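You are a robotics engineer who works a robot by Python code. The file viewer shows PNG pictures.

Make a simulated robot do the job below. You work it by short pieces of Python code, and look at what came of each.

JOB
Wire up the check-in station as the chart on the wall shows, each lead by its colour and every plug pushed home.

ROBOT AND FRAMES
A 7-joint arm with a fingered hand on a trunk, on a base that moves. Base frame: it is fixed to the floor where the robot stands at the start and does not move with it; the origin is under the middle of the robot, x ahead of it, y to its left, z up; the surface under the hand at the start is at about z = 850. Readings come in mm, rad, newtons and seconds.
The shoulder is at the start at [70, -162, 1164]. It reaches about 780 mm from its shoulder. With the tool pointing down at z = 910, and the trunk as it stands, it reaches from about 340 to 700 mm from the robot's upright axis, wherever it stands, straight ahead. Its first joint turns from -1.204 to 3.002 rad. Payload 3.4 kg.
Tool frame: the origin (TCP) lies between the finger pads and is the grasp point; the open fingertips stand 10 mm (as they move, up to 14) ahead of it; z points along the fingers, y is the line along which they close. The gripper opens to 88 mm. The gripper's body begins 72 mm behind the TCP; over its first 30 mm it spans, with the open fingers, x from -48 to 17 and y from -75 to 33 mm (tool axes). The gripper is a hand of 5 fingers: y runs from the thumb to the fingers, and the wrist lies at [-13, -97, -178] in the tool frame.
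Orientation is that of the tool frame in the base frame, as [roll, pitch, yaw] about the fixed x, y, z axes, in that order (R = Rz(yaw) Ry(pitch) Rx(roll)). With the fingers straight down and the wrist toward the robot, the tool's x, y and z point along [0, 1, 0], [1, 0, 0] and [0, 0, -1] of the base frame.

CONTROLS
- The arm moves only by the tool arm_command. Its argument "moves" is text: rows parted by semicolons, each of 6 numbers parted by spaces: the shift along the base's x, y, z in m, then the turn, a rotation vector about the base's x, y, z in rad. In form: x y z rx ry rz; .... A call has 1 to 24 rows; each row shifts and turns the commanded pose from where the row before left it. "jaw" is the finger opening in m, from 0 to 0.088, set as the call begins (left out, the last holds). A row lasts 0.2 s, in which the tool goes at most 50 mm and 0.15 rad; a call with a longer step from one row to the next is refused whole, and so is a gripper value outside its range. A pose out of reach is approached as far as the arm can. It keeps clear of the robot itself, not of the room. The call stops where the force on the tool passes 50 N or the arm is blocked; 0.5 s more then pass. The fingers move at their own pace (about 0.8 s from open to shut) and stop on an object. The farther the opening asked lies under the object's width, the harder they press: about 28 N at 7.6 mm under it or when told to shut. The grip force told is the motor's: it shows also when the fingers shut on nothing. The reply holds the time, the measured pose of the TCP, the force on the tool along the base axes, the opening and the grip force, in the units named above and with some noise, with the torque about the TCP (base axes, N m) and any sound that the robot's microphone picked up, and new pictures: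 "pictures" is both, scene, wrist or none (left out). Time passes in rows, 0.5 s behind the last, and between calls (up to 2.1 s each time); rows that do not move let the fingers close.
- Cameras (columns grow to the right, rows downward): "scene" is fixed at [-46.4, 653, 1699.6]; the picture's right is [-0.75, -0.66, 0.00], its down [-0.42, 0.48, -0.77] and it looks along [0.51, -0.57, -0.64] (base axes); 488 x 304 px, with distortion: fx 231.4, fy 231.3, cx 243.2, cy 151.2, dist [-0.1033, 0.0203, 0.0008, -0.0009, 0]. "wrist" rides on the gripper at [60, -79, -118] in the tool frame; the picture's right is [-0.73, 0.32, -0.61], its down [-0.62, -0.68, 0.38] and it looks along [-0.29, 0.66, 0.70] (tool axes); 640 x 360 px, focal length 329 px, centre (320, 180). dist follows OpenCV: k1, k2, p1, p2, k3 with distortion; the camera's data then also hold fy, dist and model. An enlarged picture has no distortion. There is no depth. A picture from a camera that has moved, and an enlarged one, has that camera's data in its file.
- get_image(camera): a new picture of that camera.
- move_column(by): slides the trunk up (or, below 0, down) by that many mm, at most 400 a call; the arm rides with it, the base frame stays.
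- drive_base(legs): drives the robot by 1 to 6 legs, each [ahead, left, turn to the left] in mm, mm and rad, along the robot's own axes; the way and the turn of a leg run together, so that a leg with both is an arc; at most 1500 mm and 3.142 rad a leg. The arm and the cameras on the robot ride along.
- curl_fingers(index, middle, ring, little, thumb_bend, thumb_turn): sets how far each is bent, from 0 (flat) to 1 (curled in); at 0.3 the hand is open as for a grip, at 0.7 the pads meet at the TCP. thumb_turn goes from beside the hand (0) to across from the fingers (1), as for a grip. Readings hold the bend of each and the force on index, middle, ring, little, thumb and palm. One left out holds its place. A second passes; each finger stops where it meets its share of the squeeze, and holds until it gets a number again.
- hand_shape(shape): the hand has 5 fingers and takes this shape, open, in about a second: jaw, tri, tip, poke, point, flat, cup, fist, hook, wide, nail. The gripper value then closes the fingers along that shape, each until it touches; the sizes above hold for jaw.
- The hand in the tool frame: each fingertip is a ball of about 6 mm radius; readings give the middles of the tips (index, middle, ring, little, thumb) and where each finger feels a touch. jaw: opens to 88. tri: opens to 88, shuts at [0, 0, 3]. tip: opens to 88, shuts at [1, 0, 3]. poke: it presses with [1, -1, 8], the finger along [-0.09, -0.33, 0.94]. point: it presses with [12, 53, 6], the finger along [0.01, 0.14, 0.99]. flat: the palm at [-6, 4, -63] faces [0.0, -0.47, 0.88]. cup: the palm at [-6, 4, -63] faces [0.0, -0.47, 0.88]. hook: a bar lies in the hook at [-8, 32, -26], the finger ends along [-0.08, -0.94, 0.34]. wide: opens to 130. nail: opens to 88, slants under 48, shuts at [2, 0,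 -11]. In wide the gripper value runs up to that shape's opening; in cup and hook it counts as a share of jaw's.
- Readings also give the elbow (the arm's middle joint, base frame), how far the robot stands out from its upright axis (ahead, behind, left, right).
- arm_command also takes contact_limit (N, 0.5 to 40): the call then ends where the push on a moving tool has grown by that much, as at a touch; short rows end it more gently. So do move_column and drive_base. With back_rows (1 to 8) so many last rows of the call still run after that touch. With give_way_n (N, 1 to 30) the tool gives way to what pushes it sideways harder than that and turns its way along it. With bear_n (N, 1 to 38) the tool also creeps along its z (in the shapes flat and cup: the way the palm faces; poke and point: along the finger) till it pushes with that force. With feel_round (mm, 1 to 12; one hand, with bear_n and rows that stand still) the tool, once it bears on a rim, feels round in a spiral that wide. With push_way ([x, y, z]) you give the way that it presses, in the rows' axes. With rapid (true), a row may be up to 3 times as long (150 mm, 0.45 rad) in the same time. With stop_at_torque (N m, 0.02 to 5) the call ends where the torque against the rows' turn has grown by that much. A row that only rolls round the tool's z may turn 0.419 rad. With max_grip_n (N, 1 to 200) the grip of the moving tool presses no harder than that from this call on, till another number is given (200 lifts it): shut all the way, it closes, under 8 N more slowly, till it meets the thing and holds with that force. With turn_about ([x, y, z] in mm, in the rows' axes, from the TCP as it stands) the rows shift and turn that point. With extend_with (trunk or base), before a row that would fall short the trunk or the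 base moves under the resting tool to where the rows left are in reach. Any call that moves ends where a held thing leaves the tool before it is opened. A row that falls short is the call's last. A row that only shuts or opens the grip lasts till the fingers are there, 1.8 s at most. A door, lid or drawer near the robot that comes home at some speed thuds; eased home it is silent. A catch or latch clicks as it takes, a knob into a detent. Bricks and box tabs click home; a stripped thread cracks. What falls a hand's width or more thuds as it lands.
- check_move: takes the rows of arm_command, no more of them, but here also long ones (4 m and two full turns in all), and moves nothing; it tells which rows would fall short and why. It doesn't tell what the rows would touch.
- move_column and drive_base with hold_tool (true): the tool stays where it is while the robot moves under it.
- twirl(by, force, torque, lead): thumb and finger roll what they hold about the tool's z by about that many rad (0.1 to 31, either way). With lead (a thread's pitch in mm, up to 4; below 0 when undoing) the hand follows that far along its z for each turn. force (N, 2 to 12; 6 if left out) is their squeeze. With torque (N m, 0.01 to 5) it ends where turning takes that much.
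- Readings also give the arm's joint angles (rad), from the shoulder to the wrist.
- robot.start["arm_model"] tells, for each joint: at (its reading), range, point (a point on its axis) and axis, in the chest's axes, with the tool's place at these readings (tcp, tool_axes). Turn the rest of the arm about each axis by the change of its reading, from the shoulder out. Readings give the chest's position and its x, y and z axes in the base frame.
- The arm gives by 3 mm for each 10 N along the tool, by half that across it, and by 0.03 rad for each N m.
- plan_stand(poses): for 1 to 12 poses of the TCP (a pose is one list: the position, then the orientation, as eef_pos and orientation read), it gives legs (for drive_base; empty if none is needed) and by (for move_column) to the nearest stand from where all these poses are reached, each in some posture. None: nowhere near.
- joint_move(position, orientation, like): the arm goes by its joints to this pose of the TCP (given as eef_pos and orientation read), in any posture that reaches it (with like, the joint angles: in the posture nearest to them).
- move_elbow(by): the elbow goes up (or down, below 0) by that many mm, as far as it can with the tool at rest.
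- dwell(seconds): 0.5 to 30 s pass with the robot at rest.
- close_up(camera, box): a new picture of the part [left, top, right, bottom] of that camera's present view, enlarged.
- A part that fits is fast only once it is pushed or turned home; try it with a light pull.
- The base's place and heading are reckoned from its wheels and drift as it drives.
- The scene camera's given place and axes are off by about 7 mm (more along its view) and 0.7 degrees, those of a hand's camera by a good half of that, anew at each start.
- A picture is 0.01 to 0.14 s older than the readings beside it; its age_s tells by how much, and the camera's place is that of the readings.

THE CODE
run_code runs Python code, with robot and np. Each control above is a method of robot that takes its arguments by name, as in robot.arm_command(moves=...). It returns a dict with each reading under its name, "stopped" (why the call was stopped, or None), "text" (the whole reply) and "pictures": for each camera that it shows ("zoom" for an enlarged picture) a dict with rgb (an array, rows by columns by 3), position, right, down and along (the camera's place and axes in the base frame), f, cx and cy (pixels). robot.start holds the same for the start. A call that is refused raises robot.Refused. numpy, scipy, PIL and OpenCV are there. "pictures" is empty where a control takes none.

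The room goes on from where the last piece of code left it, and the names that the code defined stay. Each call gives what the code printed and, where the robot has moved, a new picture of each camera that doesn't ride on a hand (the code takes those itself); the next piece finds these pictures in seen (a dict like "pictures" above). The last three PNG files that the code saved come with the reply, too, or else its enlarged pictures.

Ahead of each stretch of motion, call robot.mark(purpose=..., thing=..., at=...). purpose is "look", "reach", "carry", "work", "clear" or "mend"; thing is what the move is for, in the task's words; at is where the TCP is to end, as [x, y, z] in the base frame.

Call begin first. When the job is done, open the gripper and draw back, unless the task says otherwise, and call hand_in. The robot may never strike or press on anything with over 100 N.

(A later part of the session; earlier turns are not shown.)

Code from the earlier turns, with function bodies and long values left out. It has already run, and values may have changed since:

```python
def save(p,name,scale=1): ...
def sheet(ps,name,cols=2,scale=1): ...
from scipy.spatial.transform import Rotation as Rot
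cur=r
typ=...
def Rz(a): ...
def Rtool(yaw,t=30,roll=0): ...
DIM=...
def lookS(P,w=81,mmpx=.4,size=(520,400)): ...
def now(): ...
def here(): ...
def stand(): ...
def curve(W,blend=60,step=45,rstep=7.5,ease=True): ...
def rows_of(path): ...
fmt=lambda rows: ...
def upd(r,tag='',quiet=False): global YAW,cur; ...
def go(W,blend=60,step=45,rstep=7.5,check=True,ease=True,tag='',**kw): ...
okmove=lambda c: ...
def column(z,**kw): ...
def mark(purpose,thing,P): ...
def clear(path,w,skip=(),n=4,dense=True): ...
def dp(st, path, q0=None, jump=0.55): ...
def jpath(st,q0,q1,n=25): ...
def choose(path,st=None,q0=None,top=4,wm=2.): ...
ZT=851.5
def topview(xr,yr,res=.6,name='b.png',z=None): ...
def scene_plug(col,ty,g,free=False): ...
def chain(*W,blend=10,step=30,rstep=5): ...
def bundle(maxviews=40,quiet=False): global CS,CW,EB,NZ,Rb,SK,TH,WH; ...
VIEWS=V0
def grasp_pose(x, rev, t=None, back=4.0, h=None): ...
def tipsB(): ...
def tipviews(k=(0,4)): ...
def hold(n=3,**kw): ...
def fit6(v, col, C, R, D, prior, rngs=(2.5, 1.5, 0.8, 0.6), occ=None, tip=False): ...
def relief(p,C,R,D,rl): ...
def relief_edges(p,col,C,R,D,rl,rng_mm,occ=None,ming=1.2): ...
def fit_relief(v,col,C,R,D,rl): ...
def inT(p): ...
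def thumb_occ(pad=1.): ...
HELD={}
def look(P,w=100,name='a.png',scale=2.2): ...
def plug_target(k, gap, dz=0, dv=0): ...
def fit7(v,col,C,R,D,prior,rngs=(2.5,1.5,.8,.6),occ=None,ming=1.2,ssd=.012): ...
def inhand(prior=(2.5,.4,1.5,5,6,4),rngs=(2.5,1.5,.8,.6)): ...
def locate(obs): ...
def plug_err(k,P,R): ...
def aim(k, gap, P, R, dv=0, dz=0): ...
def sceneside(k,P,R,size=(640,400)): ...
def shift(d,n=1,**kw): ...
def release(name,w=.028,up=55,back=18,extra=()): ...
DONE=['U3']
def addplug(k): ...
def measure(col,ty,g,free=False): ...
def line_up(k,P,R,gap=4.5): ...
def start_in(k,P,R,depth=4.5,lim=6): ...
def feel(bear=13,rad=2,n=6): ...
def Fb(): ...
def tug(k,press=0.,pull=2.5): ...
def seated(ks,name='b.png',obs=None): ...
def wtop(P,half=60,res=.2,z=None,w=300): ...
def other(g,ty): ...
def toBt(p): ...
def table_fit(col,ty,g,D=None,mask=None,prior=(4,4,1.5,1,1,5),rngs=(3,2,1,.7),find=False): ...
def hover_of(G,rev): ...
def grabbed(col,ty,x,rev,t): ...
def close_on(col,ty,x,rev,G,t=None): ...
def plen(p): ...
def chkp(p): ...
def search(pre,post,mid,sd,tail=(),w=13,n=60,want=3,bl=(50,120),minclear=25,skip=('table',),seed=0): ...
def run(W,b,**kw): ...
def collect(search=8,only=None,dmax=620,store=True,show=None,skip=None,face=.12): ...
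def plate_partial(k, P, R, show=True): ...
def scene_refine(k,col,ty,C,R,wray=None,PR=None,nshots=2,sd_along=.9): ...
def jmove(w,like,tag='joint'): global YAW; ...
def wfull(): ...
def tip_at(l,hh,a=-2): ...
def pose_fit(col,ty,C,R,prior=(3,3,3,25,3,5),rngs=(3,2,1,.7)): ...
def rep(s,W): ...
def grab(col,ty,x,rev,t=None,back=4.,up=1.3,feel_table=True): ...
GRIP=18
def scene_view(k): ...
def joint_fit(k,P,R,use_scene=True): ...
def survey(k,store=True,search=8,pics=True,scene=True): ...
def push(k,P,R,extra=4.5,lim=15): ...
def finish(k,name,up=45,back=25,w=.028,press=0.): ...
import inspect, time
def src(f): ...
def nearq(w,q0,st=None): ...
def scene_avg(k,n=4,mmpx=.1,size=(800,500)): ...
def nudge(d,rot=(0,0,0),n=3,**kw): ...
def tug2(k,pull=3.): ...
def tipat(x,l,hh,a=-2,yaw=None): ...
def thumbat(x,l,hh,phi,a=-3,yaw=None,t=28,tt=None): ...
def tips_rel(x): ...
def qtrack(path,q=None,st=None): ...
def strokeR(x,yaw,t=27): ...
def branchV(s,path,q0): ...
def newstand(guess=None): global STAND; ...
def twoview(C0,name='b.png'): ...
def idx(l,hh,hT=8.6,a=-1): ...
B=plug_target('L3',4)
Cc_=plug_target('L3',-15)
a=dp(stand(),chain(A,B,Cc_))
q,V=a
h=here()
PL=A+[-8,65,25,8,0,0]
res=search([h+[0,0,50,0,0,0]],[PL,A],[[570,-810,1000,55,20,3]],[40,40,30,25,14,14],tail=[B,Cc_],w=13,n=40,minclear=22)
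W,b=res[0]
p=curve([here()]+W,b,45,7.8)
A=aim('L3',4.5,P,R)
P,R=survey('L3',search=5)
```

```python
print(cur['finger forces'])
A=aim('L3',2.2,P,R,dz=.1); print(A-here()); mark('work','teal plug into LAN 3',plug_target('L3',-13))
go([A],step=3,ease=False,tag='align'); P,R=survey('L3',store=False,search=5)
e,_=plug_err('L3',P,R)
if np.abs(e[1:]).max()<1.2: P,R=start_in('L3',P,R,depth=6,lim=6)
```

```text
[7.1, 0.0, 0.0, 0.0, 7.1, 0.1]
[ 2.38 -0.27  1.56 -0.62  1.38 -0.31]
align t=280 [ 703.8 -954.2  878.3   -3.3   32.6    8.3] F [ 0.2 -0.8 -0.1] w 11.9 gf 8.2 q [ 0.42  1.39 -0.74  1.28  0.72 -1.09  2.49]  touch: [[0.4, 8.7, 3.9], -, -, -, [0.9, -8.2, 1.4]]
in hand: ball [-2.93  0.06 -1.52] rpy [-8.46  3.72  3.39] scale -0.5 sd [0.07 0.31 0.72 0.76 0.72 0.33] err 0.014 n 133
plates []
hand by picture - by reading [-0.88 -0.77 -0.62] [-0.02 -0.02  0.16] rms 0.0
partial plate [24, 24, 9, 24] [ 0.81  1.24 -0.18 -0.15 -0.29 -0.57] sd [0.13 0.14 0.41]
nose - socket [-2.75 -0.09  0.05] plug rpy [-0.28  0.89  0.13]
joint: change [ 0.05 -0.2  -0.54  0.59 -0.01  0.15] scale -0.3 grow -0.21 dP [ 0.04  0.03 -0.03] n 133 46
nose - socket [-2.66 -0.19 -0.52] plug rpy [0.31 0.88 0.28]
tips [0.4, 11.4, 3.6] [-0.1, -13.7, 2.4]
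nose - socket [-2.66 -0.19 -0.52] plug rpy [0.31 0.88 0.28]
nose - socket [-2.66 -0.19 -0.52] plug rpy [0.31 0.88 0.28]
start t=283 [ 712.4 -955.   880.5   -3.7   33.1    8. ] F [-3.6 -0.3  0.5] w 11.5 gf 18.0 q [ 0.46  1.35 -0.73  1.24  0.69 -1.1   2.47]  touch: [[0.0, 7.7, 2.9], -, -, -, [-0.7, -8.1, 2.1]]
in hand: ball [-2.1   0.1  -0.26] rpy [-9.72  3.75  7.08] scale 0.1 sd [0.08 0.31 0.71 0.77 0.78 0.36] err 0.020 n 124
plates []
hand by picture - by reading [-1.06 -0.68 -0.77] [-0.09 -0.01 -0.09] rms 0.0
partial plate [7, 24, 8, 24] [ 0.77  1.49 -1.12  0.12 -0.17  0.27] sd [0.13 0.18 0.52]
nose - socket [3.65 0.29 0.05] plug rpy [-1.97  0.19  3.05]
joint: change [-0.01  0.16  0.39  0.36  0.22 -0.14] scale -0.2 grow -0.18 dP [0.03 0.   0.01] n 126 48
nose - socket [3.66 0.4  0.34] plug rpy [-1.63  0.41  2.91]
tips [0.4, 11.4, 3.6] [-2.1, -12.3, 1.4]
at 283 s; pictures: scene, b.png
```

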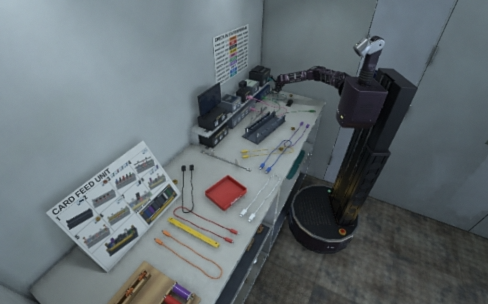

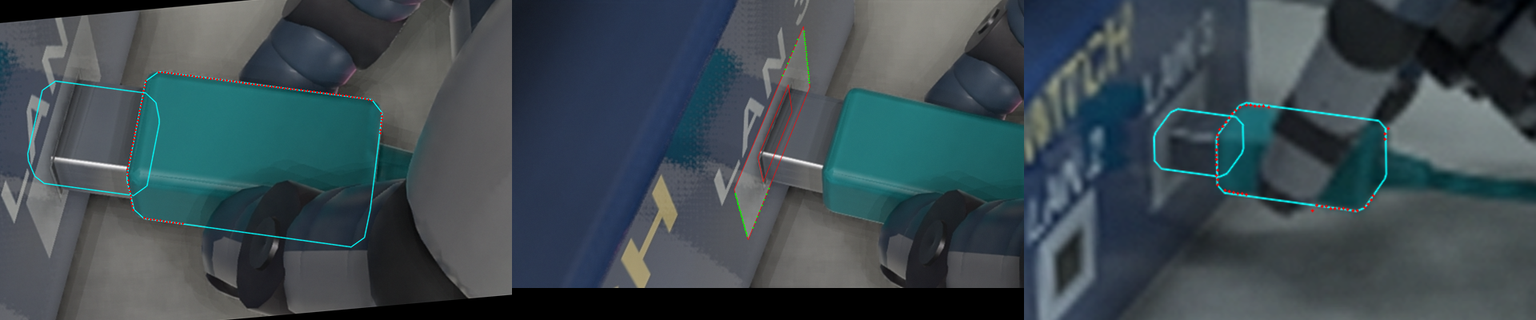

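```python
rows=nudge([3,1.6,0],[1.5,0,-3.5],3)+nudge([11.5,.6,0],[0,0,-1],8)
upd(robot.arm_command(moves=fmt(rows),contact_limit=13),'push'); im=inhand(); e,_=plug_err('L3',*now())
sv=scene_avg('L3',2,.14,(640,400)); sheet([im,np.clip(sv['rgb']*1.5,0,255).astype(np.uint8)],'b.png',2)
```

```text
push t=285 [ 721.1 -954.5  879.9   -8.6   32.9    9.3] F [-14.6  -0.4   0.6] w 10.4 gf 18.0 q [ 0.55  1.27 -0.71  1.13  0.66 -1.17  2.43]  touch: [[-0.4, 7.9, 3.1], -, -, -, [-6.1, -6.8, 1.0]]
in hand: ball [-6.27  0.34 -0.74] rpy [-13.11   9.44  10.69] scale -0.3 sd [0.37 0.33 0.81 2.6  4.89 2.16] err 0.023 n 60
nose - socket [14.47 -0.8  -2.93] plug rpy [-3.67  5.96  2.22]
at 285 s; pictures: scene, b.png
```

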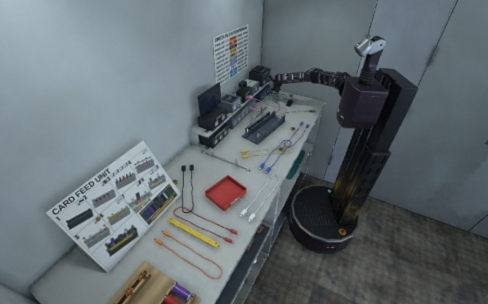

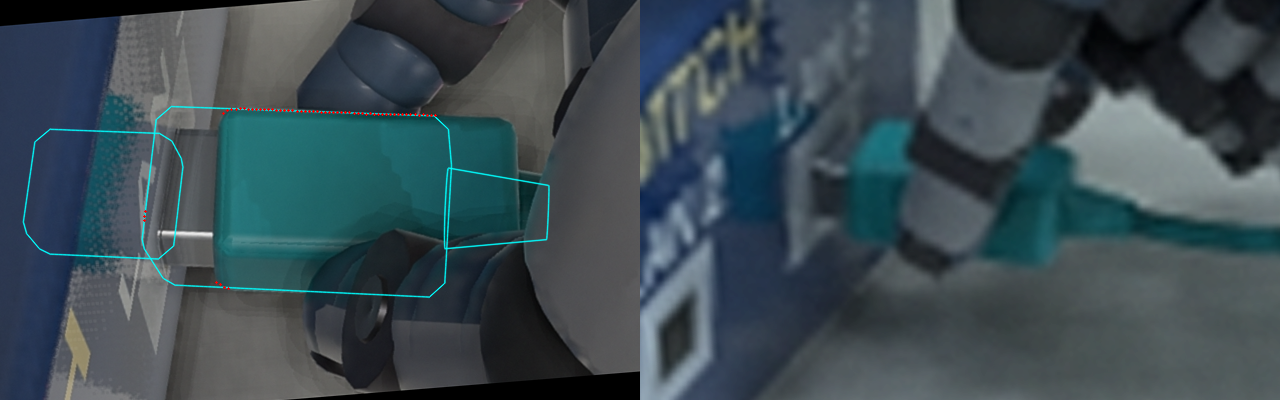

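```python
HELD['C']=HELD['C']-HELD['R'][:,0]*6.8; HELD['R']=Rtool(0,30).T@Rot.from_rotvec(np.radians([-10,3.7,12])).as_matrix()
inhand(); P,R=survey('L3',store=False,search=5); print(cur['fingertips'],cur['moment'])
```

```text
in hand: ball [-0.03  0.11 -1.4 ] rpy [-12.52   2.1   14.56] scale -0.5 sd [0.18 0.33 0.82 2.62 0.69 0.3 ] err 0.019 n 105
in hand: ball [-0.    0.07 -1.63] rpy [-13.36   1.97  14.59] scale -0.3 sd [0.17 0.31 0.9  2.49 0.72 0.29] err 0.021 n 105
plates []
hand by picture - by reading [-0.54 -0.66 -0.31] [ 0.01 -0.06  0.1 ] rms 0.0
partial plate [7, 24, 8, 24] [ 0.36  1.    0.15 -0.03 -0.1  -0.49] sd [0.11 0.27 0.79]
nose - socket [7.96 1.4  2.11] plug rpy [-4.6  -1.79  5.56]
joint: change [ 0.01 -0.46 -1.5   1.96 -0.11  0.04] scale 0.0 grow -0.18 dP [-0.01  0.03 -0.06] n 104 44
nose - socket [8.05 0.89 0.63] plug rpy [-2.64 -1.81  5.64]
tips [0.4, 11.4, 3.6] [-7.2, -10.8, 1.0]
[[0.4, 11.4, 3.6], [-7.2, -1.6, -48.4], [-22.2, -3.5, -55.6], [-31.0, -4.5, -58.3], [-7.2, -10.8, 1.0]] [-0.01, 0.05, -0.09]
at 285 s; pictures: b.png
```

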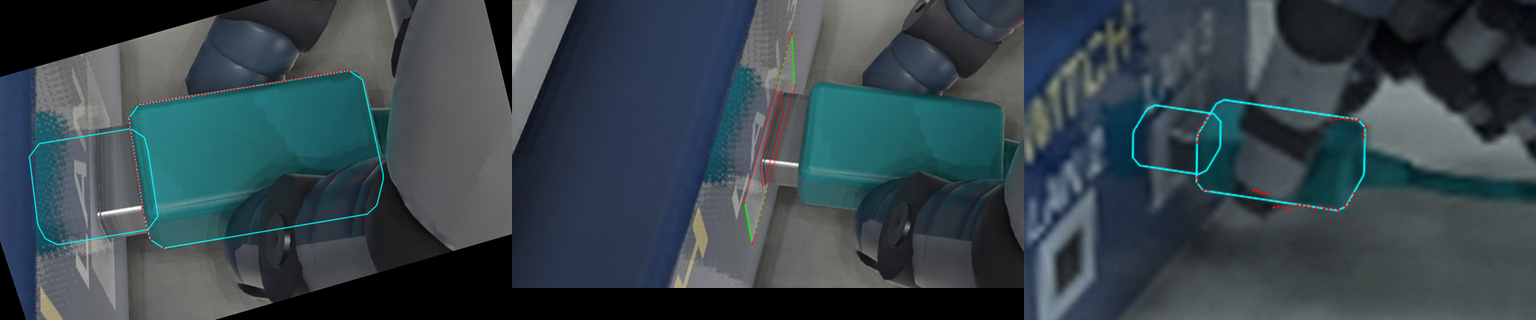

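```python
upd(robot.arm_command(moves=fmt(nudge([-4,2.6,0],[1.5,0,4],2))),'ease'); im=inhand(); e,_=plug_err('L3',*now()); print(cur['fingertips'][4])
```

```text
ease t=286 [ 720.5 -953.8  880.1   -4.6   33.1   10.5] F [-8.3 -5.3  0.6] w 10.5 gf 17.8 q [ 0.49  1.32 -0.7   1.17  0.72 -1.09  2.41]  touch: [[0.2, 8.8, 3.7], -, -, -, [-3.8, -7.1, 1.4]]
in hand: ball [-0.62  0.31  0.4 ] rpy [-10.01   4.03   8.97] scale -1.1 sd [0.13 0.31 0.82 1.84 0.69 0.31] err 0.017 n 108
nose - socket [9.06 0.2  0.5 ] plug rpy [0.29 0.17 4.11]
[-4.7, -10.2, 0.3]
at 286 s; pictures: scene, 1349_zoom.png
```

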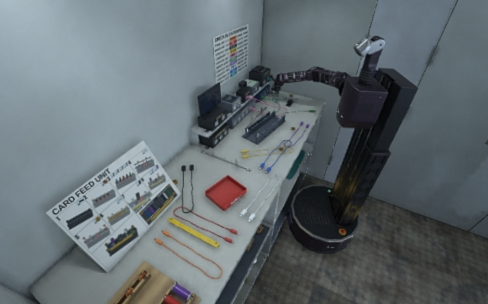

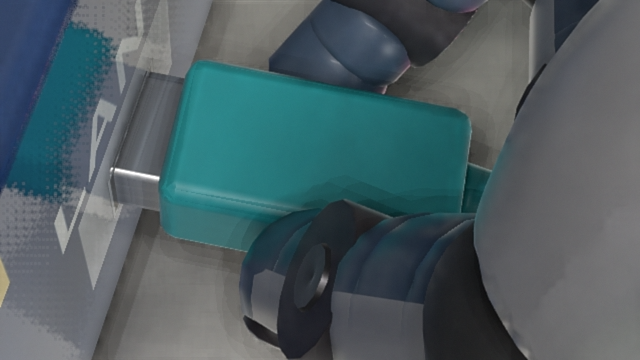

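```python
upd(robot.arm_command(moves=fmt(nudge([8,.8,0],[0,0,2],5)),contact_limit=9),'push'); HELD['C']=HELD['C']-HELD['R'][:,0]*1.5; im=inhand(); e,_=plug_err('L3',*now()); print(cur['fingertips'][4])
sv=scene_avg('L3',2,.14,(640,400)); sheet([im,np.clip(sv['rgb']*1.5,0,255).astype(np.uint8)],'b.png',2)
```

```text
push t=287 [ 724.7 -953.2  879.7   -3.    32.8   10.9] F [-14.   -4.9   1.2] w 10.5 gf 17.8 q [ 0.51  1.3  -0.7   1.13  0.73 -1.07  2.34]  touch: [[-0.8, 8.8, 4.6], -, -, -, [-3.6, -7.2, 1.4]] | heard: snap
in hand: ball [0.15 0.17 0.17] rpy [-8.01  4.55  5.97] scale -1.4 sd [0.13 0.31 0.77 1.73 0.68 0.33] err 0.022 n 108
nose - socket [12.54  0.33 -0.11] plug rpy [2.79 1.12 2.93]
[-4.7, -10.2, 0.3]
at 287 s; pictures: scene, b.png
```

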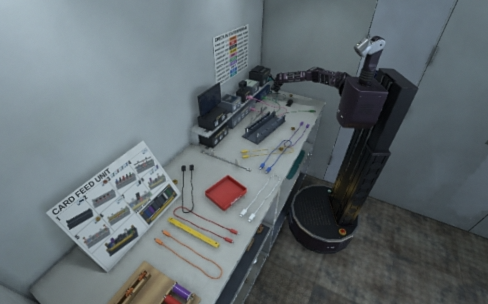

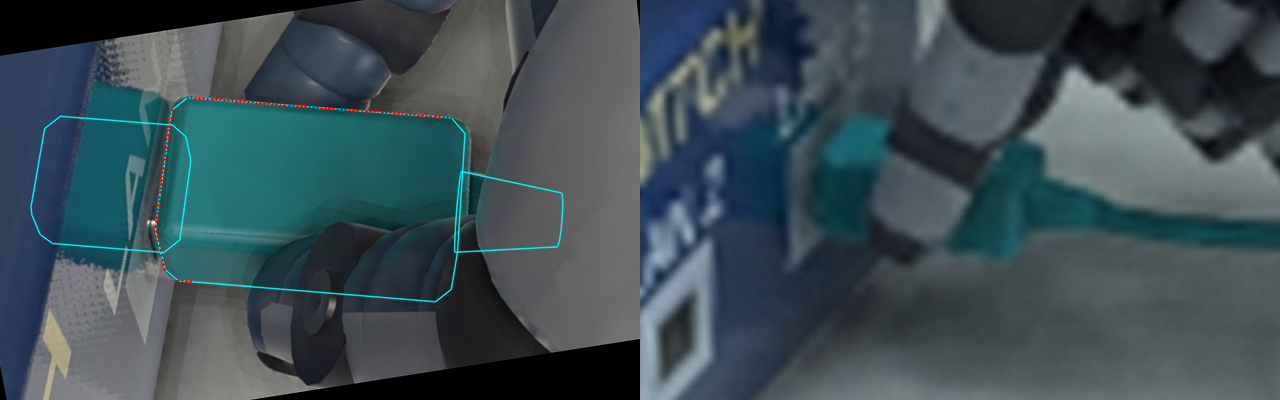

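```python
upd(robot.arm_command(moves=fmt(nudge([2,0,0],[0,0,1],1)+[np.zeros(6)]+nudge([-13,-2,.3],n=4))),'press+pull'); HELD['C']=HELD['C']+HELD['R'][:,0]*2; inhand(); im=inhand(); e,_=plug_err('L3',*now()); print(cur['fingertips'][4])
sv=scene_avg('L3',2,.14,(640,400)); sheet([im,np.clip(sv['rgb']*1.5,0,255).astype(np.uint8)],'b.png',2)
```

```text
press+pull t=289 [ 720.8 -952.1  877.9   -1.5   33.3   11. ] F [ 3.2 -3.2  0.7] w 10.5 gf 18.1 q [ 0.46  1.34 -0.7   1.19  0.75 -1.03  2.38]  touch: [[0.7, 9.4, 4.3], -, -, -, [-2.5, -7.6, 0.8]]
in hand: ball [-0.24  0.28 -0.98] rpy [-8.88  3.44  1.21] scale -1.5 sd [0.12 0.32 0.72 1.37 0.77 0.37] err 0.018 n 118
in hand: ball [-0.14  0.17 -1.25] rpy [-9.86  3.38  1.24] scale -1.3 sd [0.1  0.31 0.73 0.95 0.79 0.36] err 0.017 n 118
nose - socket [11.28  0.3   0.55] plug rpy [ 1.11 -0.01 -0.51]
[-1.4, -10.9, 2.2]
at 289 s; pictures: scene, b.png
```

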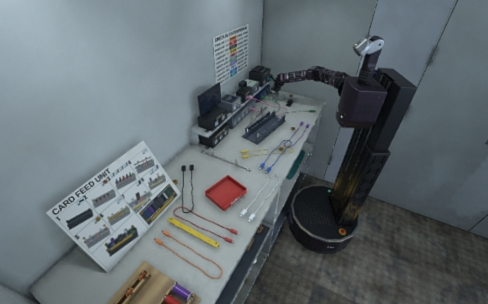

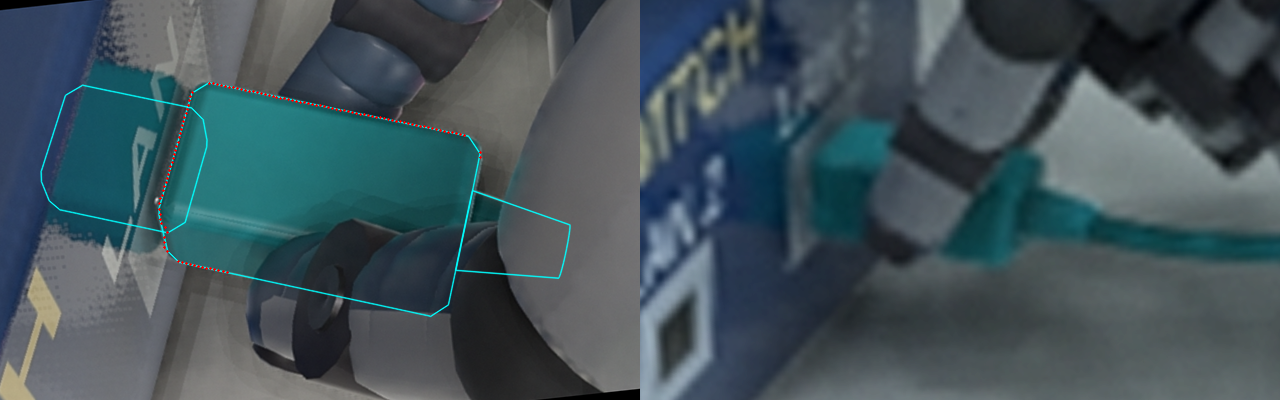

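```python
DONE.append('L3'); addplug('L3')
def savg(P,w,mmpx,size,n=4,gain=1.25):
    vs=[lookS(np.array(P,float),w,mmpx,size) for i in range(n)]; v=vs[0]; v['rgb']=np.clip(np.mean([x['rgb'] for x in vs],0)*gain,0,255).astype(np.uint8); return v
save(savg([385,-375,855],50,.17,(1200,800),6),'a.png')
im=topview((290,640),(-720,-120),res=.45,name='b.png')
```

```text
at 289 s; pictures: a.png, b.png
```

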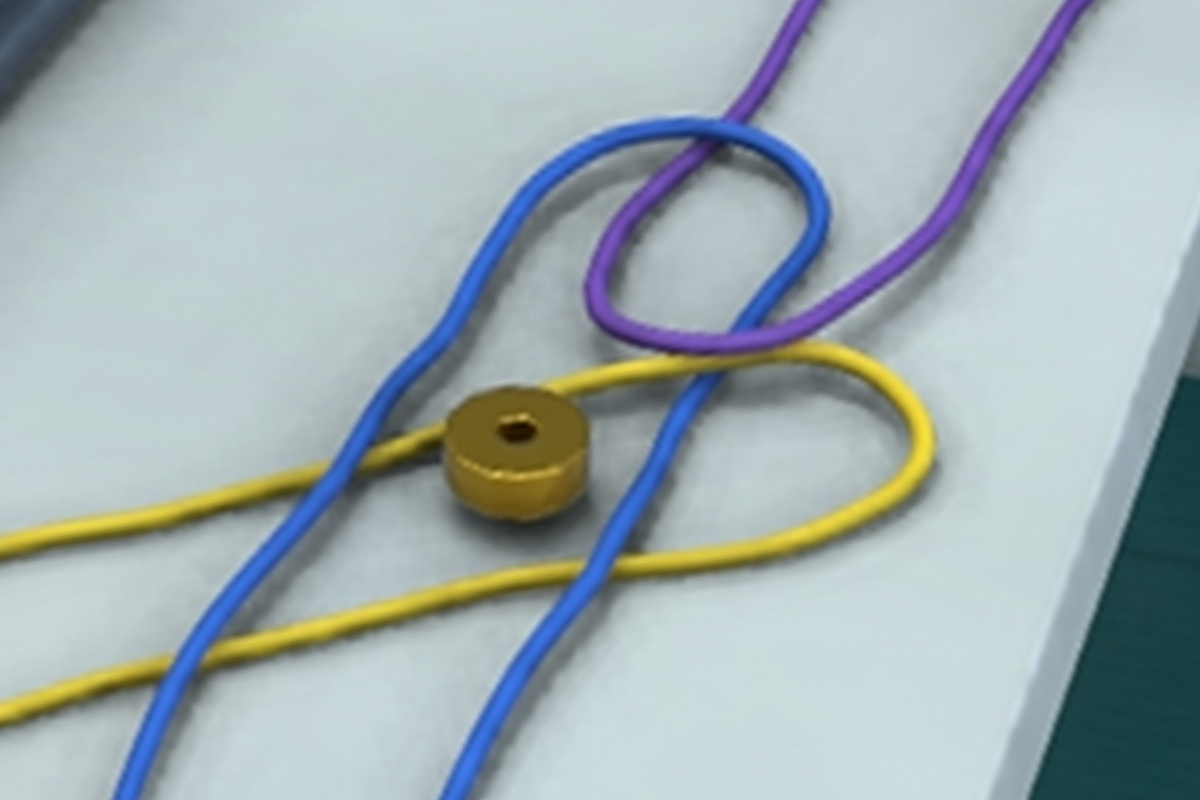

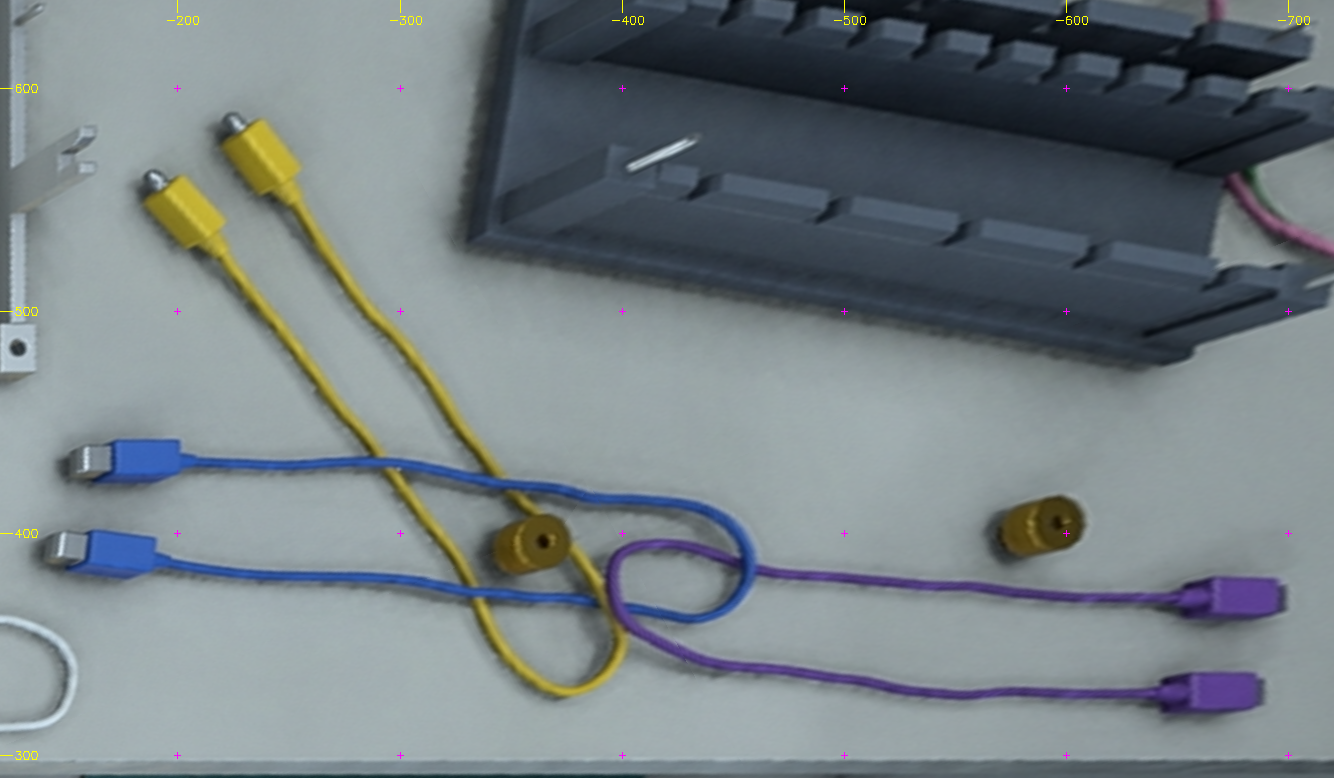

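```python
def sethold(col,ty,rev,t=None):
    t=(35 if rev else 30) if t is None else t; Rn=Rtool(0,-t if rev else t).T@Rz(180 if rev else 0)
    HELD.update(col=col,ty=ty,rev=rev,t=-t if rev else t,R=Rn,C=Rn@np.array([4,0,-.9])+[0,0,2.6])
def inspath(k,rev,ty=None):
    sv=dict(HELD); sethold('x',typ[k],rev); p=[plug_target(k,16,36) if rev else plug_target(k,26,34),plug_target(k,4),plug_target(k,-15)]; HELD.update(sv); return np.array(p)
def task(x,rev,k,turn=None,zm=1010):
    I=inspath(k,rev); G=grasp_pose(x,rev,h=7.4); d=((x[2]+180)%360-180) if turn is None else turn; G[3]=I[0,3]+d
    M=(G+I[0])/2; M[2]=max(zm,I[0,2]+30); M[0]=min(M[0],560)
    return np.array([hover_of(G,rev),G,G+[0,0,90,0,0,0],M,I[0]+[-35,0,35,0,0,0],*I])
def scan(paths,vs,hds=(20,35,50),zs=(1184,1270),u=28,top=6,cont=True):
    out=[]; ch=[chain(*p,step=45,rstep=8) for p in paths]
    for v in vs:
        for hd in hds:
            for z in zs:
                m=[]
                for c in ch:
                    a=dp((u,v,hd,z),c); m.append((-1,None) if a is None else (round(float(a[1].max()),2),a[0][a[1].argmax()].round(1).tolist()))
                out.append((min(x[0] for x in m),v,hd,z,m))
    out.sort(key=lambda o:-o[0])
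    for o in out[:top]: print(o[1:4],o[4])
    return out
t0=time.time()
for rev in (True,False):
    print('L2',rev,clear(inspath('L2',rev),13,n=3)); o=scan([inspath('L2',rev)],(-500,-570,-640,-710),top=5)
xb1=np.array([430,-179,90.])
for rev in (True,False):
    G=grasp_pose(xb1,rev,h=7.4); print('b1',rev,clear([G],29,n=2)); o=scan([[hover_of(G,rev),G,G+[0,0,120,0,0,0],G+[0,-150,180,-90,0,0]]],(150,50,-50,-150,-250),top=5)
print(time.time()-t0)
```

```text
L2 True [(4.7, 'curl', 'switch'), (9.9, 'curl', 'shelf'), (10.2, 'itip', 'switch')]
(-710, 50, 1184) [(0.67, [0.6, 1.9, -1.6, 1.4, 0.4, 0.6, 0.3])]
(-710, 50, 1270) [(0.66, [0.1, 1.7, -1.3, 1.2, 0.9, 0.7, -0.0])]
(-640, 35, 1184) [(0.54, [-0.4, 1.8, -0.5, 1.1, 0.3, 0.7, 0.4])]
(-640, 50, 1184) [(0.41, [0.2, 1.8, -1.6, 1.1, 0.8, 1.0, 0.1])]
(-640, 20, 1184) [(0.35, [0.6, 1.1, -0.4, 1.1, 1.8, -1.1, -1.9])]
L2 False [(10.2, 'itip', 'switch'), (10.3, 'ttip', 'switch'), (11.6, 'index', 'switch')]
(-500, 35, 1184) [(0.76, [1.3, 0.4, 1.8, 1.4, -1.0, -0.6, 0.3])]
(-500, 35, 1270) [(0.76, [1.0, 0.4, 1.8, 1.2, -0.9, -0.7, 0.6])]
(-640, 50, 1184) [(0.72, [1.3, 0.3, 1.8, 1.7, -1.0, -0.7, 0.3])]
(-640, 50, 1270) [(0.7, [1.0, 0.3, 1.9, 1.5, -0.9, -0.7, 0.6])]
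(-570, 50, 1184) [(0.69, [1.2, 0.5, 1.9, 1.6, -0.9, -0.7, 0.3])]
b1 True [(15.0, 'cam', 'pinC'), (16.8, 'cam', 'frame')]
(-50, 50, 1270) [(0.28, [-0.7, 1.9, -0.8, 1.6, 0.1, 1.0, -0.8])]
(-150, 50, 1270) [(0.2, [-0.9, 1.9, -0.4, 1.8, 0.1, 0.8, -0.5])]
(-50, 35, 1270) [(0.17, [-0.1, 1.5, -0.6, 1.6, -0.8, 1.2, 0.0])]
(-50, 20, 1270) [(0.13, [1.5, 1.1, -2.3, 1.6, -0.6, 1.2, -0.0])]
(-150, 35, 1270) [(0.11, [1.0, 1.4, -1.7, 1.7, 2.3, -1.1, -2.9])]
b1 False [(15.6, 'curl', 'table'), (44.0, 'palm', 'table')]
(150, 20, 1270) [(0.35, [-0.7, 1.8, -0.9, 1.6, 1.3, 0.8, 1.0])]
(150, 35, 1270) [(0.34, [0.3, 1.7, -2.1, 1.5, -1.7, -1.1, -2.1])]
(150, 20, 1184) [(0.28, [2.5, 1.0, 2.0, 1.8, -1.7, -1.1, -2.1])]
(150, 50, 1270) [(0.13, [-1.0, 0.3, 1.3, 1.3, 1.9, -1.1, -0.7])]
(150, 50, 1184) [(0.1, [1.2, 2.4, -2.4, 1.5, -2.6, -0.8, -1.6])]
6.7885658740997314
at 289 s; pictures: none, as the robot has not moved
```

```python
xp1=np.array([372,-678,-92.]); xp2=np.array([329,-668,-92.])
for nm,x,k in (('p1',xp1,'U1'),('p2',xp2,'pad'),('p2',xp2,'U1'),('p1',xp1,'pad')):
    for rev in (True,False):
        if k=='U1' and not rev: print('U1 normal',clear(inspath('U1',False),13,n=2)); continue
        print(nm,k,rev,clear([grasp_pose(x,rev,h=7)],29,n=1)); o=scan([task(x,rev,k)],(-150,-250,-350,-450,-550,-650,-750),hds=(10,30,50,70),zs=(1184,1300),top=3)
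for x in (np.array([365,-490,90.]),np.array([410,-750,90.])):
    for rev in (True,False):
        print('b2',x,rev); o=scan([task(x,rev,'cL')],(-150,-250,-350,-450,-550,-650,-750),hds=(10,30,50,70),zs=(1184,1300),top=3)
```

```text
p1 U1 True [(26.5, 'curl', 'table')]
(-350, 50, 1300) [(0.17, [-1.0, -0.2, 0.9, 2.2, -0.0, -0.9, 0.2])]
(-250, 50, 1184) [(0.15, [0.1, 2.0, -2.3, 2.2, 2.5, 1.2, -0.4])]
(-250, 30, 1184) [(0.12, [0.1, 2.1, -1.7, 2.3, -0.4, -1.1, 2.2])]
U1 normal [(-2.4, 'curl', 'fork1'), (6.5, 'itip', 'comp')]
p2 pad True [(26.5, 'curl', 'table')]
(-650, 10, 1184) [(-0.09, [2.1, -0.5, -2.5, 2.3, 1.5, -1.2, 2.6])]
(-650, 10, 1300) [(-0.13, [1.6, -0.4, -2.7, 2.0, 1.3, -1.4, 2.6])]
(-750, 10, 1300) [(-0.14, [1.5, -0.5, -2.5, 1.7, 1.4, -1.5, 2.3])]
p2 pad False [(15.2, 'curl', 'table')]
(-250, 30, 1184) [(0.46, [1.3, 0.2, 1.9, 2.0, -1.9, -0.9, 1.9])]
(-350, 70, 1184) [(0.41, [1.5, 1.1, 2.1, 2.1, -2.1, -0.6, 1.9])]
(-350, 30, 1300) [(0.33, [1.2, -0.1, 2.2, 1.9, -1.9, -0.8, 2.3])]
p2 U1 True [(26.5, 'curl', 'table')]
(-350, 50, 1300) [(0.1, [-1.0, -0.3, 0.9, 2.3, -0.1, -0.8, 0.2])]
(-250, 50, 1184) [(0.05, [-1.1, -0.2, 1.5, 2.2, 0.7, -0.9, -0.3])]
(-750, 30, 1184) [(0.05, [2.0, -0.3, -2.5, 2.2, 1.7, -1.3, 2.5])]
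U1 normal [(-2.4, 'curl', 'fork1'), (6.5, 'itip', 'comp')]
p1 pad True [(26.5, 'curl', 'table')]
(-650, 10, 1184) [(-0.03, [2.1, -0.4, -2.6, 2.3, 1.4, -1.2, 2.5])]
(-750, 10, 1300) [(-0.07, [1.6, -0.5, -2.5, 1.7, 1.4, -1.5, 2.2])]
(-650, 10, 1300) [(-0.09, [1.6, -0.3, -2.6, 2.0, 1.2, -1.5, 2.5])]
p1 pad False [(15.2, 'curl', 'table')]
(-250, 30, 1184) [(0.46, [1.4, 0.3, 2.0, 1.9, -2.1, -0.9, 2.1])]
(-350, 50, 1184) [(0.44, [1.3, 0.4, 2.0, 2.1, -2.0, -1.0, 2.0])]
(-350, 30, 1184) [(0.42, [1.6, 0.0, 2.1, 2.0, 0.9, 0.8, -0.8])]
b2 [ 365. -490.   90.] True
(-650, 30, 1300) [(0.62, [1.2, 0.8, -1.9, 1.7, -0.9, 0.7, 0.7])]
(-750, 30, 1300) [(0.61, [1.2, 0.5, -1.8, 1.5, 2.2, -0.7, -2.3])]
(-650, 10, 1184) [(0.57, [1.5, 0.4, -1.9, 1.7, -0.8, 0.8, 0.8])]
b2 [ 365. -490.   90.] False
(-350, 50, 1300) [(0.19, [-0.9, -0.2, 1.1, 2.1, 1.4, -0.9, -0.3])]
(-350, 30, 1300) [(0.12, [-1.0, 0.3, 0.6, 2.2, 1.1, -0.6, 0.1])]
(-250, 10, 1184) [(0.11, [1.2, 2.0, -1.9, 2.2, 1.6, -0.1, 0.4])]
b2 [ 410. -750.   90.] True
(-750, 70, 1300) [(0.54, [-0.0, 1.7, -1.5, 1.8, 0.3, 0.8, -0.9])]
(-750, 50, 1184) [(0.38, [-0.5, 2.2, -0.7, 2.1, 0.2, 0.8, -0.6])]
(-650, 50, 1184) [(0.32, [-0.4, 2.1, -1.1, 2.0, 0.2, 1.0, -0.8])]
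b2 [ 410. -750.   90.] False
(-250, 10, 1184) [(0.3, [-0.4, 1.7, -0.8, 0.9, 0.5, 1.1, 1.8])]
(-350, 30, 1300) [(0.23, [-0.9, 0.7, 0.9, 1.1, 2.1, -1.1, -0.8])]
(-350, 10, 1184) [(0.19, [2.2, 1.0, 2.3, 1.5, -1.8, -1.2, -1.9])]
at 289 s; pictures: none, as the robot has not moved
```

```python
G=grasp_pose(xb1,True,t=32,h=7.4); pb1=[hover_of(G,True),G,G+[0,0,120,0,0,0],G+[0,-150,150,-60,0,0]]
for u in (28,-20): 
    print(u); o=scan([pb1],(0,-60,-120,-180,-240),hds=(35,42,50,58),zs=(1230,1270,1310),u=u,top=4)
o=scan([inspath('L2',True),task(np.array([365,-490,90.]),True,'cL')],(-640,-680,-720,-760),hds=(28,35,42,50),zs=(1230,1270,1310),top=6)
```

```text
28
(-120, 50, 1310) [(0.46, [0.3, 1.6, -1.4, 1.7, -0.5, 0.9, -0.1])]
(-180, 50, 1310) [(0.45, [0.5, 1.5, -1.5, 1.7, -0.6, 0.9, 0.1])]
(-180, 58, 1310) [(0.41, [-0.4, 1.6, -0.8, 1.7, -0.3, 0.8, -0.3])]
(-180, 42, 1310) [(0.39, [1.2, 1.3, -2.1, 1.7, -0.7, 0.9, 0.2])]
-20
(-240, 58, 1310) [(0.45, [0.6, 1.5, -1.5, 1.5, -0.5, 0.9, 0.1])]
(-180, 58, 1270) [(0.39, [-0.8, 1.9, -0.5, 1.6, 0.1, 0.9, -0.5])]
(-240, 35, 1310) [(0.38, [1.3, 1.0, -2.1, 1.4, -0.5, 1.0, 0.2])]
(-240, 58, 1270) [(0.38, [-0.7, 1.7, -0.2, 1.7, -0.4, 0.9, 0.1])]
(-720, 42, 1310) [(0.59, [0.9, 1.5, -2.0, 1.1, 0.6, 0.6, 0.1]), (0.6, [1.1, 0.8, -1.8, 1.7, 2.2, -0.6, -2.4])]
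(-680, 35, 1270) [(0.6, [1.1, 1.5, -2.0, 1.1, 0.2, 0.6, 0.4]), (0.55, [1.3, 0.8, -2.0, 1.8, 2.3, -0.6, -2.4])]
(-720, 50, 1310) [(0.55, [-0.1, 1.5, -1.1, 1.1, 0.8, 0.7, -0.0]), (0.55, [1.1, 1.0, -1.8, 1.8, 2.2, -0.6, -2.4])]
(-640, 28, 1230) [(0.52, [1.2, 1.4, -1.8, 1.0, -0.2, 0.7, 0.7]), (0.51, [1.4, 0.8, -2.0, 1.9, 2.3, -0.7, -2.3])]
(-680, 42, 1270) [(0.58, [-0.5, 1.1, 0.4, 1.1, -1.0, 0.8, 1.0]), (0.49, [1.3, 1.0, -2.0, 1.9, 2.3, -0.6, -2.4])]
(-720, 50, 1270) [(0.51, [0.7, 1.7, -1.8, 1.2, 0.7, 0.6, 0.0]), (0.47, [1.3, 1.0, -2.0, 1.9, 2.3, -0.5, -2.4])]
at 289 s; pictures: none, as the robot has not moved
```

```python
h=here(); W=[h+[-1,0,14,0,0,0],[697,-925,912,2,31,6],[660,-868,940,12,26,2]]
rows=[np.zeros(6)]*2+rows_of(curve([h]+W,14,28,6)); c=robot.check_move(moves=fmt(rows))['text']; print(c[:100],clear(curve([h]+W,14,28,6)[2:],28,n=3))
assert okmove(c)
mark('clear','teal plug in LAN 3',W[-1]); upd(robot.arm_command(moves=fmt(rows),jaw=.029),'release')
ims=seated(['L3','L1','pL']); sheet(ims+[wfull()],'b.png',2,.9)
column(1300)
SL=(28,-200,42,1300); SR=(28,-710,42,1300)
def xfer(w,s_from,s_to):
    # pose w at stand s_from -> the same pose relative to the robot at stand s_to
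    d=s_to[2]-s_from[2]; p=Rz(d)@np.r_[w[0]-s_from[0],w[1]-s_from[1],0]; return np.r_[p[0]+s_to[0],p[1]+s_to[1],w[2]+s_to[3]-s_from[3],w[3]+d,w[4],w[5]]
Gb=grasp_pose(xb1,True,t=32,h=7.4); PH=Gb+[0,0,150,0,0,0]; st=stand(); TP=xfer(PH,SL,st); print(TP)
fut=chain(PH,hover_of(Gb,True),Gb,Gb+[0,0,120,0,0,0],Gb+[0,-150,150,-60,0,0]); futT=np.array([xfer(w,SL,st) for w in fut]); qs=choose(futT)
```

```text
every row is in reach
fingertips at the last pose, as now bent (base frame): [[844.0, -714.0, 937.0] [(9.3, 'itip', 'plugL3'), (12.9, 'index', 'plugL3'), (23.9, 'itip', 'switch')]
release t=292 [ 659.1 -865.9  940.6   11.9   25.9    2. ] F [-0.8 -0.  -0.5] w 28.5 gf 0.2 q [ 0.41  1.56 -0.7   1.78  0.73 -1.34  2.43]  
plates ['L2', 'pU']
hand by picture - by reading [-0.1   1.35  0.47] [ 0.15 -0.04  0.2 ] rms 0.4
L3 body front - plate [-0.53  0.57  0.41] rpy [ 9.7  -3.05  2.48] err 0.033 n 201
L1 body front - plate [-0.45  0.02  0.02] rpy [-1.49  0.12  0.88] err 0.019 n 191
pL body front - plate [-0.9   0.04 -0.  ] rpy [ 3.19 -0.56  1.43] err 0.024 n 187
column t=294 [ 659.1 -865.3 1054.9   12.3   25.8    2.2] F [ 0.5  0.1 -0.4] w 28.5 gf 0.1 q [ 0.45  1.56 -0.74  1.79  0.74 -1.33  2.43]  
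[ 432.79 -646.99 1009.5   255.59  -32.      0.  ]
0 [ 1.23  1.54 -1.71  1.97 -0.86  1.1   0.59] m 0.29 dq 2.4 off 164 zmin 1010 elb z 1283 v -932 [(52.4, 'itip', 'printer')]
1 [ 0.05  1.51 -0.48  1.97 -0.91  1.15  0.63] m 0.26 dq 2.5 off 170 zmin 1010 elb z 1269 v -932 [(52.6, 'itip', 'printer')]
2 [-0.69  1.79  0.03  1.97 -0.61  0.94  0.37] m 0.12 dq 2.3 off 135 zmin 1010 elb z 1289 v -935 [(51.6, 'itip', 'printer')]
3 [ 0.05  1.51 -0.48  1.97  2.23 -1.15 -2.51] m 0.26 dq 4.9 off 71 zmin 987 elb z 1269 v -932 [(83.6, 'itip', 'printer')]
at 294 s; pictures: scene, b.png
```

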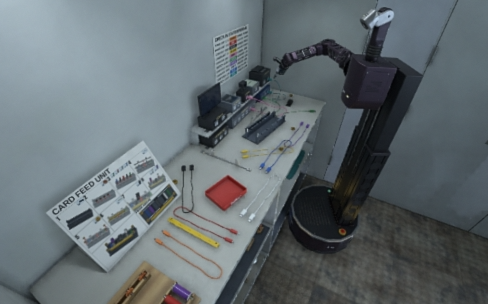

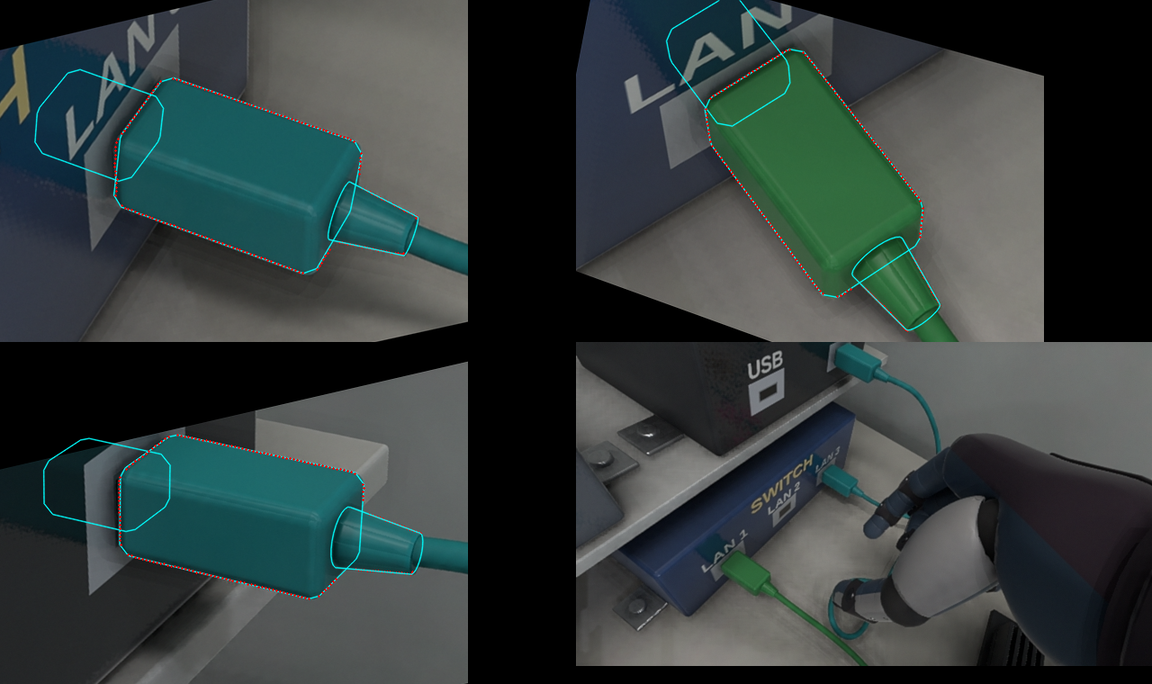

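```python
J=jpath(stand(),np.array(cur['joint angles']),qs[1],9); print(J.round())
mark('reach','blue plug',Gb)
jmove(TP,qs[1])
def drive2(u,v,hd,**kw):
    # one arc-free move: turn and go together, aimed at (u,v,hd) in bench axes
    st=stand(); dh=hd-st[2]; d=Rz(st[2]+dh/2).T@np.array([u-st[0],v-st[1],0]); a=np.radians(dh); k=1 if abs(a)<1e-3 else (a/2)/np.sin(a/2)
    r=upd(robot.drive_base(legs=[[float(d[0]*k),float(d[1]*k),float(a)]],**kw),'drive'); newstand(); print('stand',np.round(stand(),1)); return r
# an arc bulges to the outside of the turn: work out how near it comes to the bench
st=stand(); dh=np.radians(42-st[2]); ch=np.hypot(10-st[0],-200-st[1]); print('bulge',ch*dh/8)
```

```text
[[ 658. -859. 1057.   13.   26.    2.  343. -932. 1289.]
 [ 695. -808. 1071.   39.   30.   -6.  344. -932. 1287.]
 [ 707. -748. 1087.   66.   27.  -18.  344. -932. 1284.]
 [ 692. -689. 1096.   97.   17.  -29.  344. -932. 1282.]
 [ 656. -639. 1095.  133.   -1.  -34.  344. -932. 1279.]
 [ 603. -606. 1082.  169.  -19.  -30.  343. -932. 1277.]
 [ 543. -596. 1061.  200.  -31.  -20.  343. -932. 1274.]
 [ 484. -610. 1034.  228.  -34.   -8.  342. -932. 1272.]
 [ 433. -648. 1010.  256.  -32.    0.  341. -932. 1269.]]
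joint t=297 [ 431.1 -647.5 1009.   255.6  -31.9   -0. ] F [0.3 0.5 0.2] w 28.5 gf 0.0 q [ 0.08  1.48 -0.5   1.98 -0.94  1.16  0.67]  
bulge 11.420313490173642
at 297 s; pictures: scene
```

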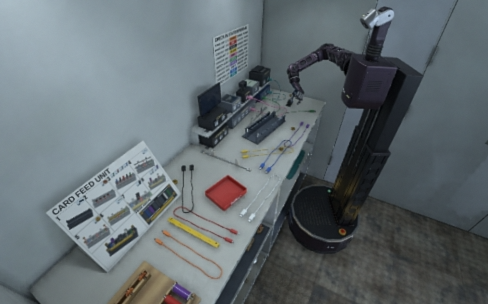

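```python
drive2(12,-200,42)
obs=collect(search=16,dmax=800)
if obs: bundle(quiet=True)
x,im,e,n=scene_plug('blue','L',xb1); print(x,e,n); xb1=x; x,im2,e,n=scene_plug('blue','L',(388,-167,82)); print(x,e,n); xb2=x; sheet([wfull(),im,im2],'b.png',3); print(here(),np.round(stand(),1))
```

```text
drive t=300 [ 425.5 -196.3 1011.6  268.5  -31.9    0. ] F [-0.5 -0.2 -0.2] w 28.5 gf 0.0 q [ 0.08  1.49 -0.5   1.98 -0.94  1.16  0.67]  
stand [  21.9 -204.2   40.4 1300.9]
plates []
[ 430.71 -176.37   90.88] 0.07871435792890807 45
[ 388.83 -164.91   83.07] 0.07371389812351724 45
Traceback (most recent call last):
  File "code204", line 5, in <module>
    x,im,e,n=scene_plug('blue','L',xb1); print(x,e,n); xb1=x; x,im2,e,n=scene_plug('blue','L',(388,-167,82)); print(x,e,n); xb2=x; sheet([wfull(),im,im2],'b.png',3); print(here(),np.round(stand(),1))
                                                                                                                                   ~~~~~^^^^^^^^^^^^^^^^^^^^^^^^^^^^
  File "code5", line 7, in sheet
    h=max(i.shape[0] for i in ims); w=max(i.shape[1] for i in ims); rows=(len(ims)+cols-1)//cols
  File "code5", line 7, in <genexpr>
    h=max(i.shape[0] for i in ims); w=max(i.shape[1] for i in ims); rows=(len(ims)+cols-1)//cols
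          ^^^^^^^
AttributeError: 'list' object has no attribute 'shape'
at 300 s; pictures: scene, 1395_zoom.png, 1396_zoom.png
```

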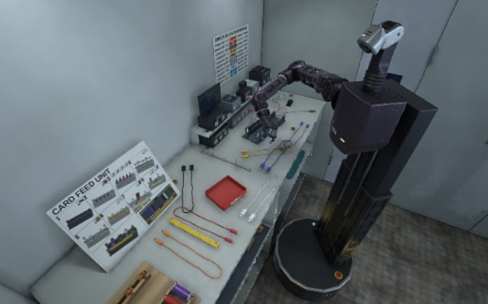

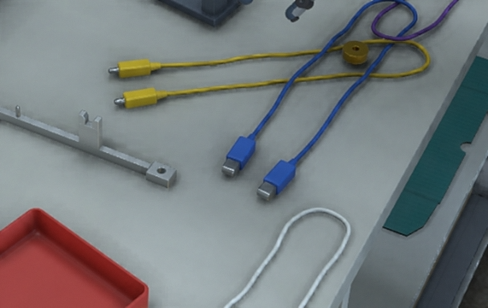

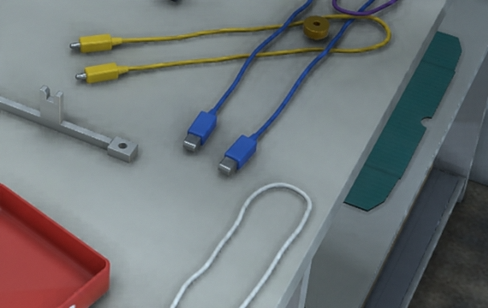

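```python
def near_yaw(G):
    G=np.array(G,float); G[3]+=360*round((here()[3]-G[3])/360); return G
def hover(col,ty,xg,rev,t=None,h=7.5,via=(),b=40,jaw=None,dz=None):
    G=near_yaw(grasp_pose(xg,rev,t,h=h)); Hv=hover_of(G,rev); W=list(via)+[Hv]
    p=curve([here()]+W,b,45,7.8); c=chkp(np.vstack([p,G])); print(c[:150],clear(p[1:],29,n=2),clear([G],29,n=2)); assert okmove(c)
    mark('reach',col+' plug',G); run(W,b,jaw=(DIM[ty][1]+13.5)/1000 if jaw is None else jaw,tag='hover')
    x,im=table_fit(col,ty,xg,find=True,prior=(4,4,.5,1,1,5)); print('moved by',x[:3]-np.array(xg[:3])); sheet([im,wfull()],'b.png',2); return x[:3]
x=hover('blue','L',xb1,True,t=32)
```

```text
every row is in reach [(50.8, 'cam', 'pinC'), (62.3, 'ttip', 'rail1')] [(23.0, 'cam', 'pinC'), (26.6, 'cam', 'frame')]
hover t=301 [ 429.5 -182.6  900.5  271.1  -32.1    0. ] F [-0.2  0.2  0.3] w 28.5 gf 0.1 q [ 0.14  1.15 -0.62  1.69 -1.19  1.25  0.56]  
plug [ 429.91 -173.08   89.66] z -1.9 tilt [-0.49 -0.5 ] err 0.051 n 181
moved by [-0.81  3.28 -1.22]
at 301 s; pictures: scene, b.png
```

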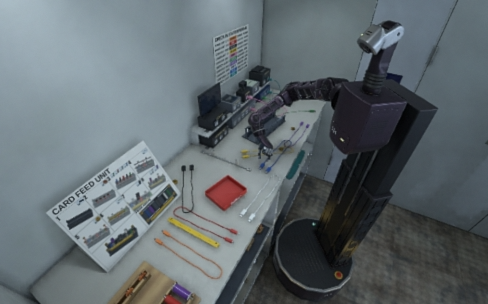

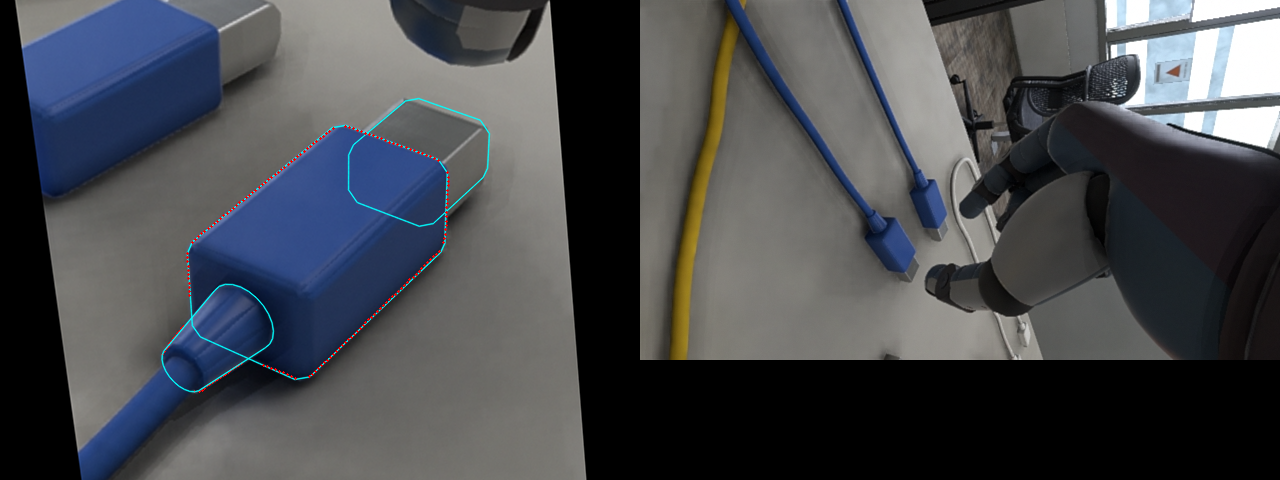

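```python
def descend(col,ty,x,rev,t=None,h=7.9,back=4.):
    G=near_yaw(grasp_pose(x,rev,t,back,h)); via=[] if rev else [G+np.r_[Rz(G[3])@[-6,0,13],0,0,0]]
    go(via+[G],blend=8,step=14,tag='down')
    y,im=table_fit(col,ty,x,prior=(3,3,1.,1,1,4)); tips_rel(y); sheet([im,lookS(np.r_[x[:2],ZT+10],40,.16,(640,480))],'b.png',2); return y,G
y,G=descend('blue','L',x,True,32)
```

```text
down t=303 [ 429.3 -177.6  862.9  269.5  -32.1   -0. ] F [-0.1  0.3 -0.3] w 28.5 gf 0.2 q [ 0.15  1.06 -0.66  1.57 -1.24  1.23  0.51]  
plug [ 428.88 -172.73   89.99] z -1.5 tilt [-1.12  0.02] err 0.044 n 98
index [-3.1 20.1  8.6] thumb [ -3.6 -21.9   9.6]
at 303 s; pictures: scene, b.png
```

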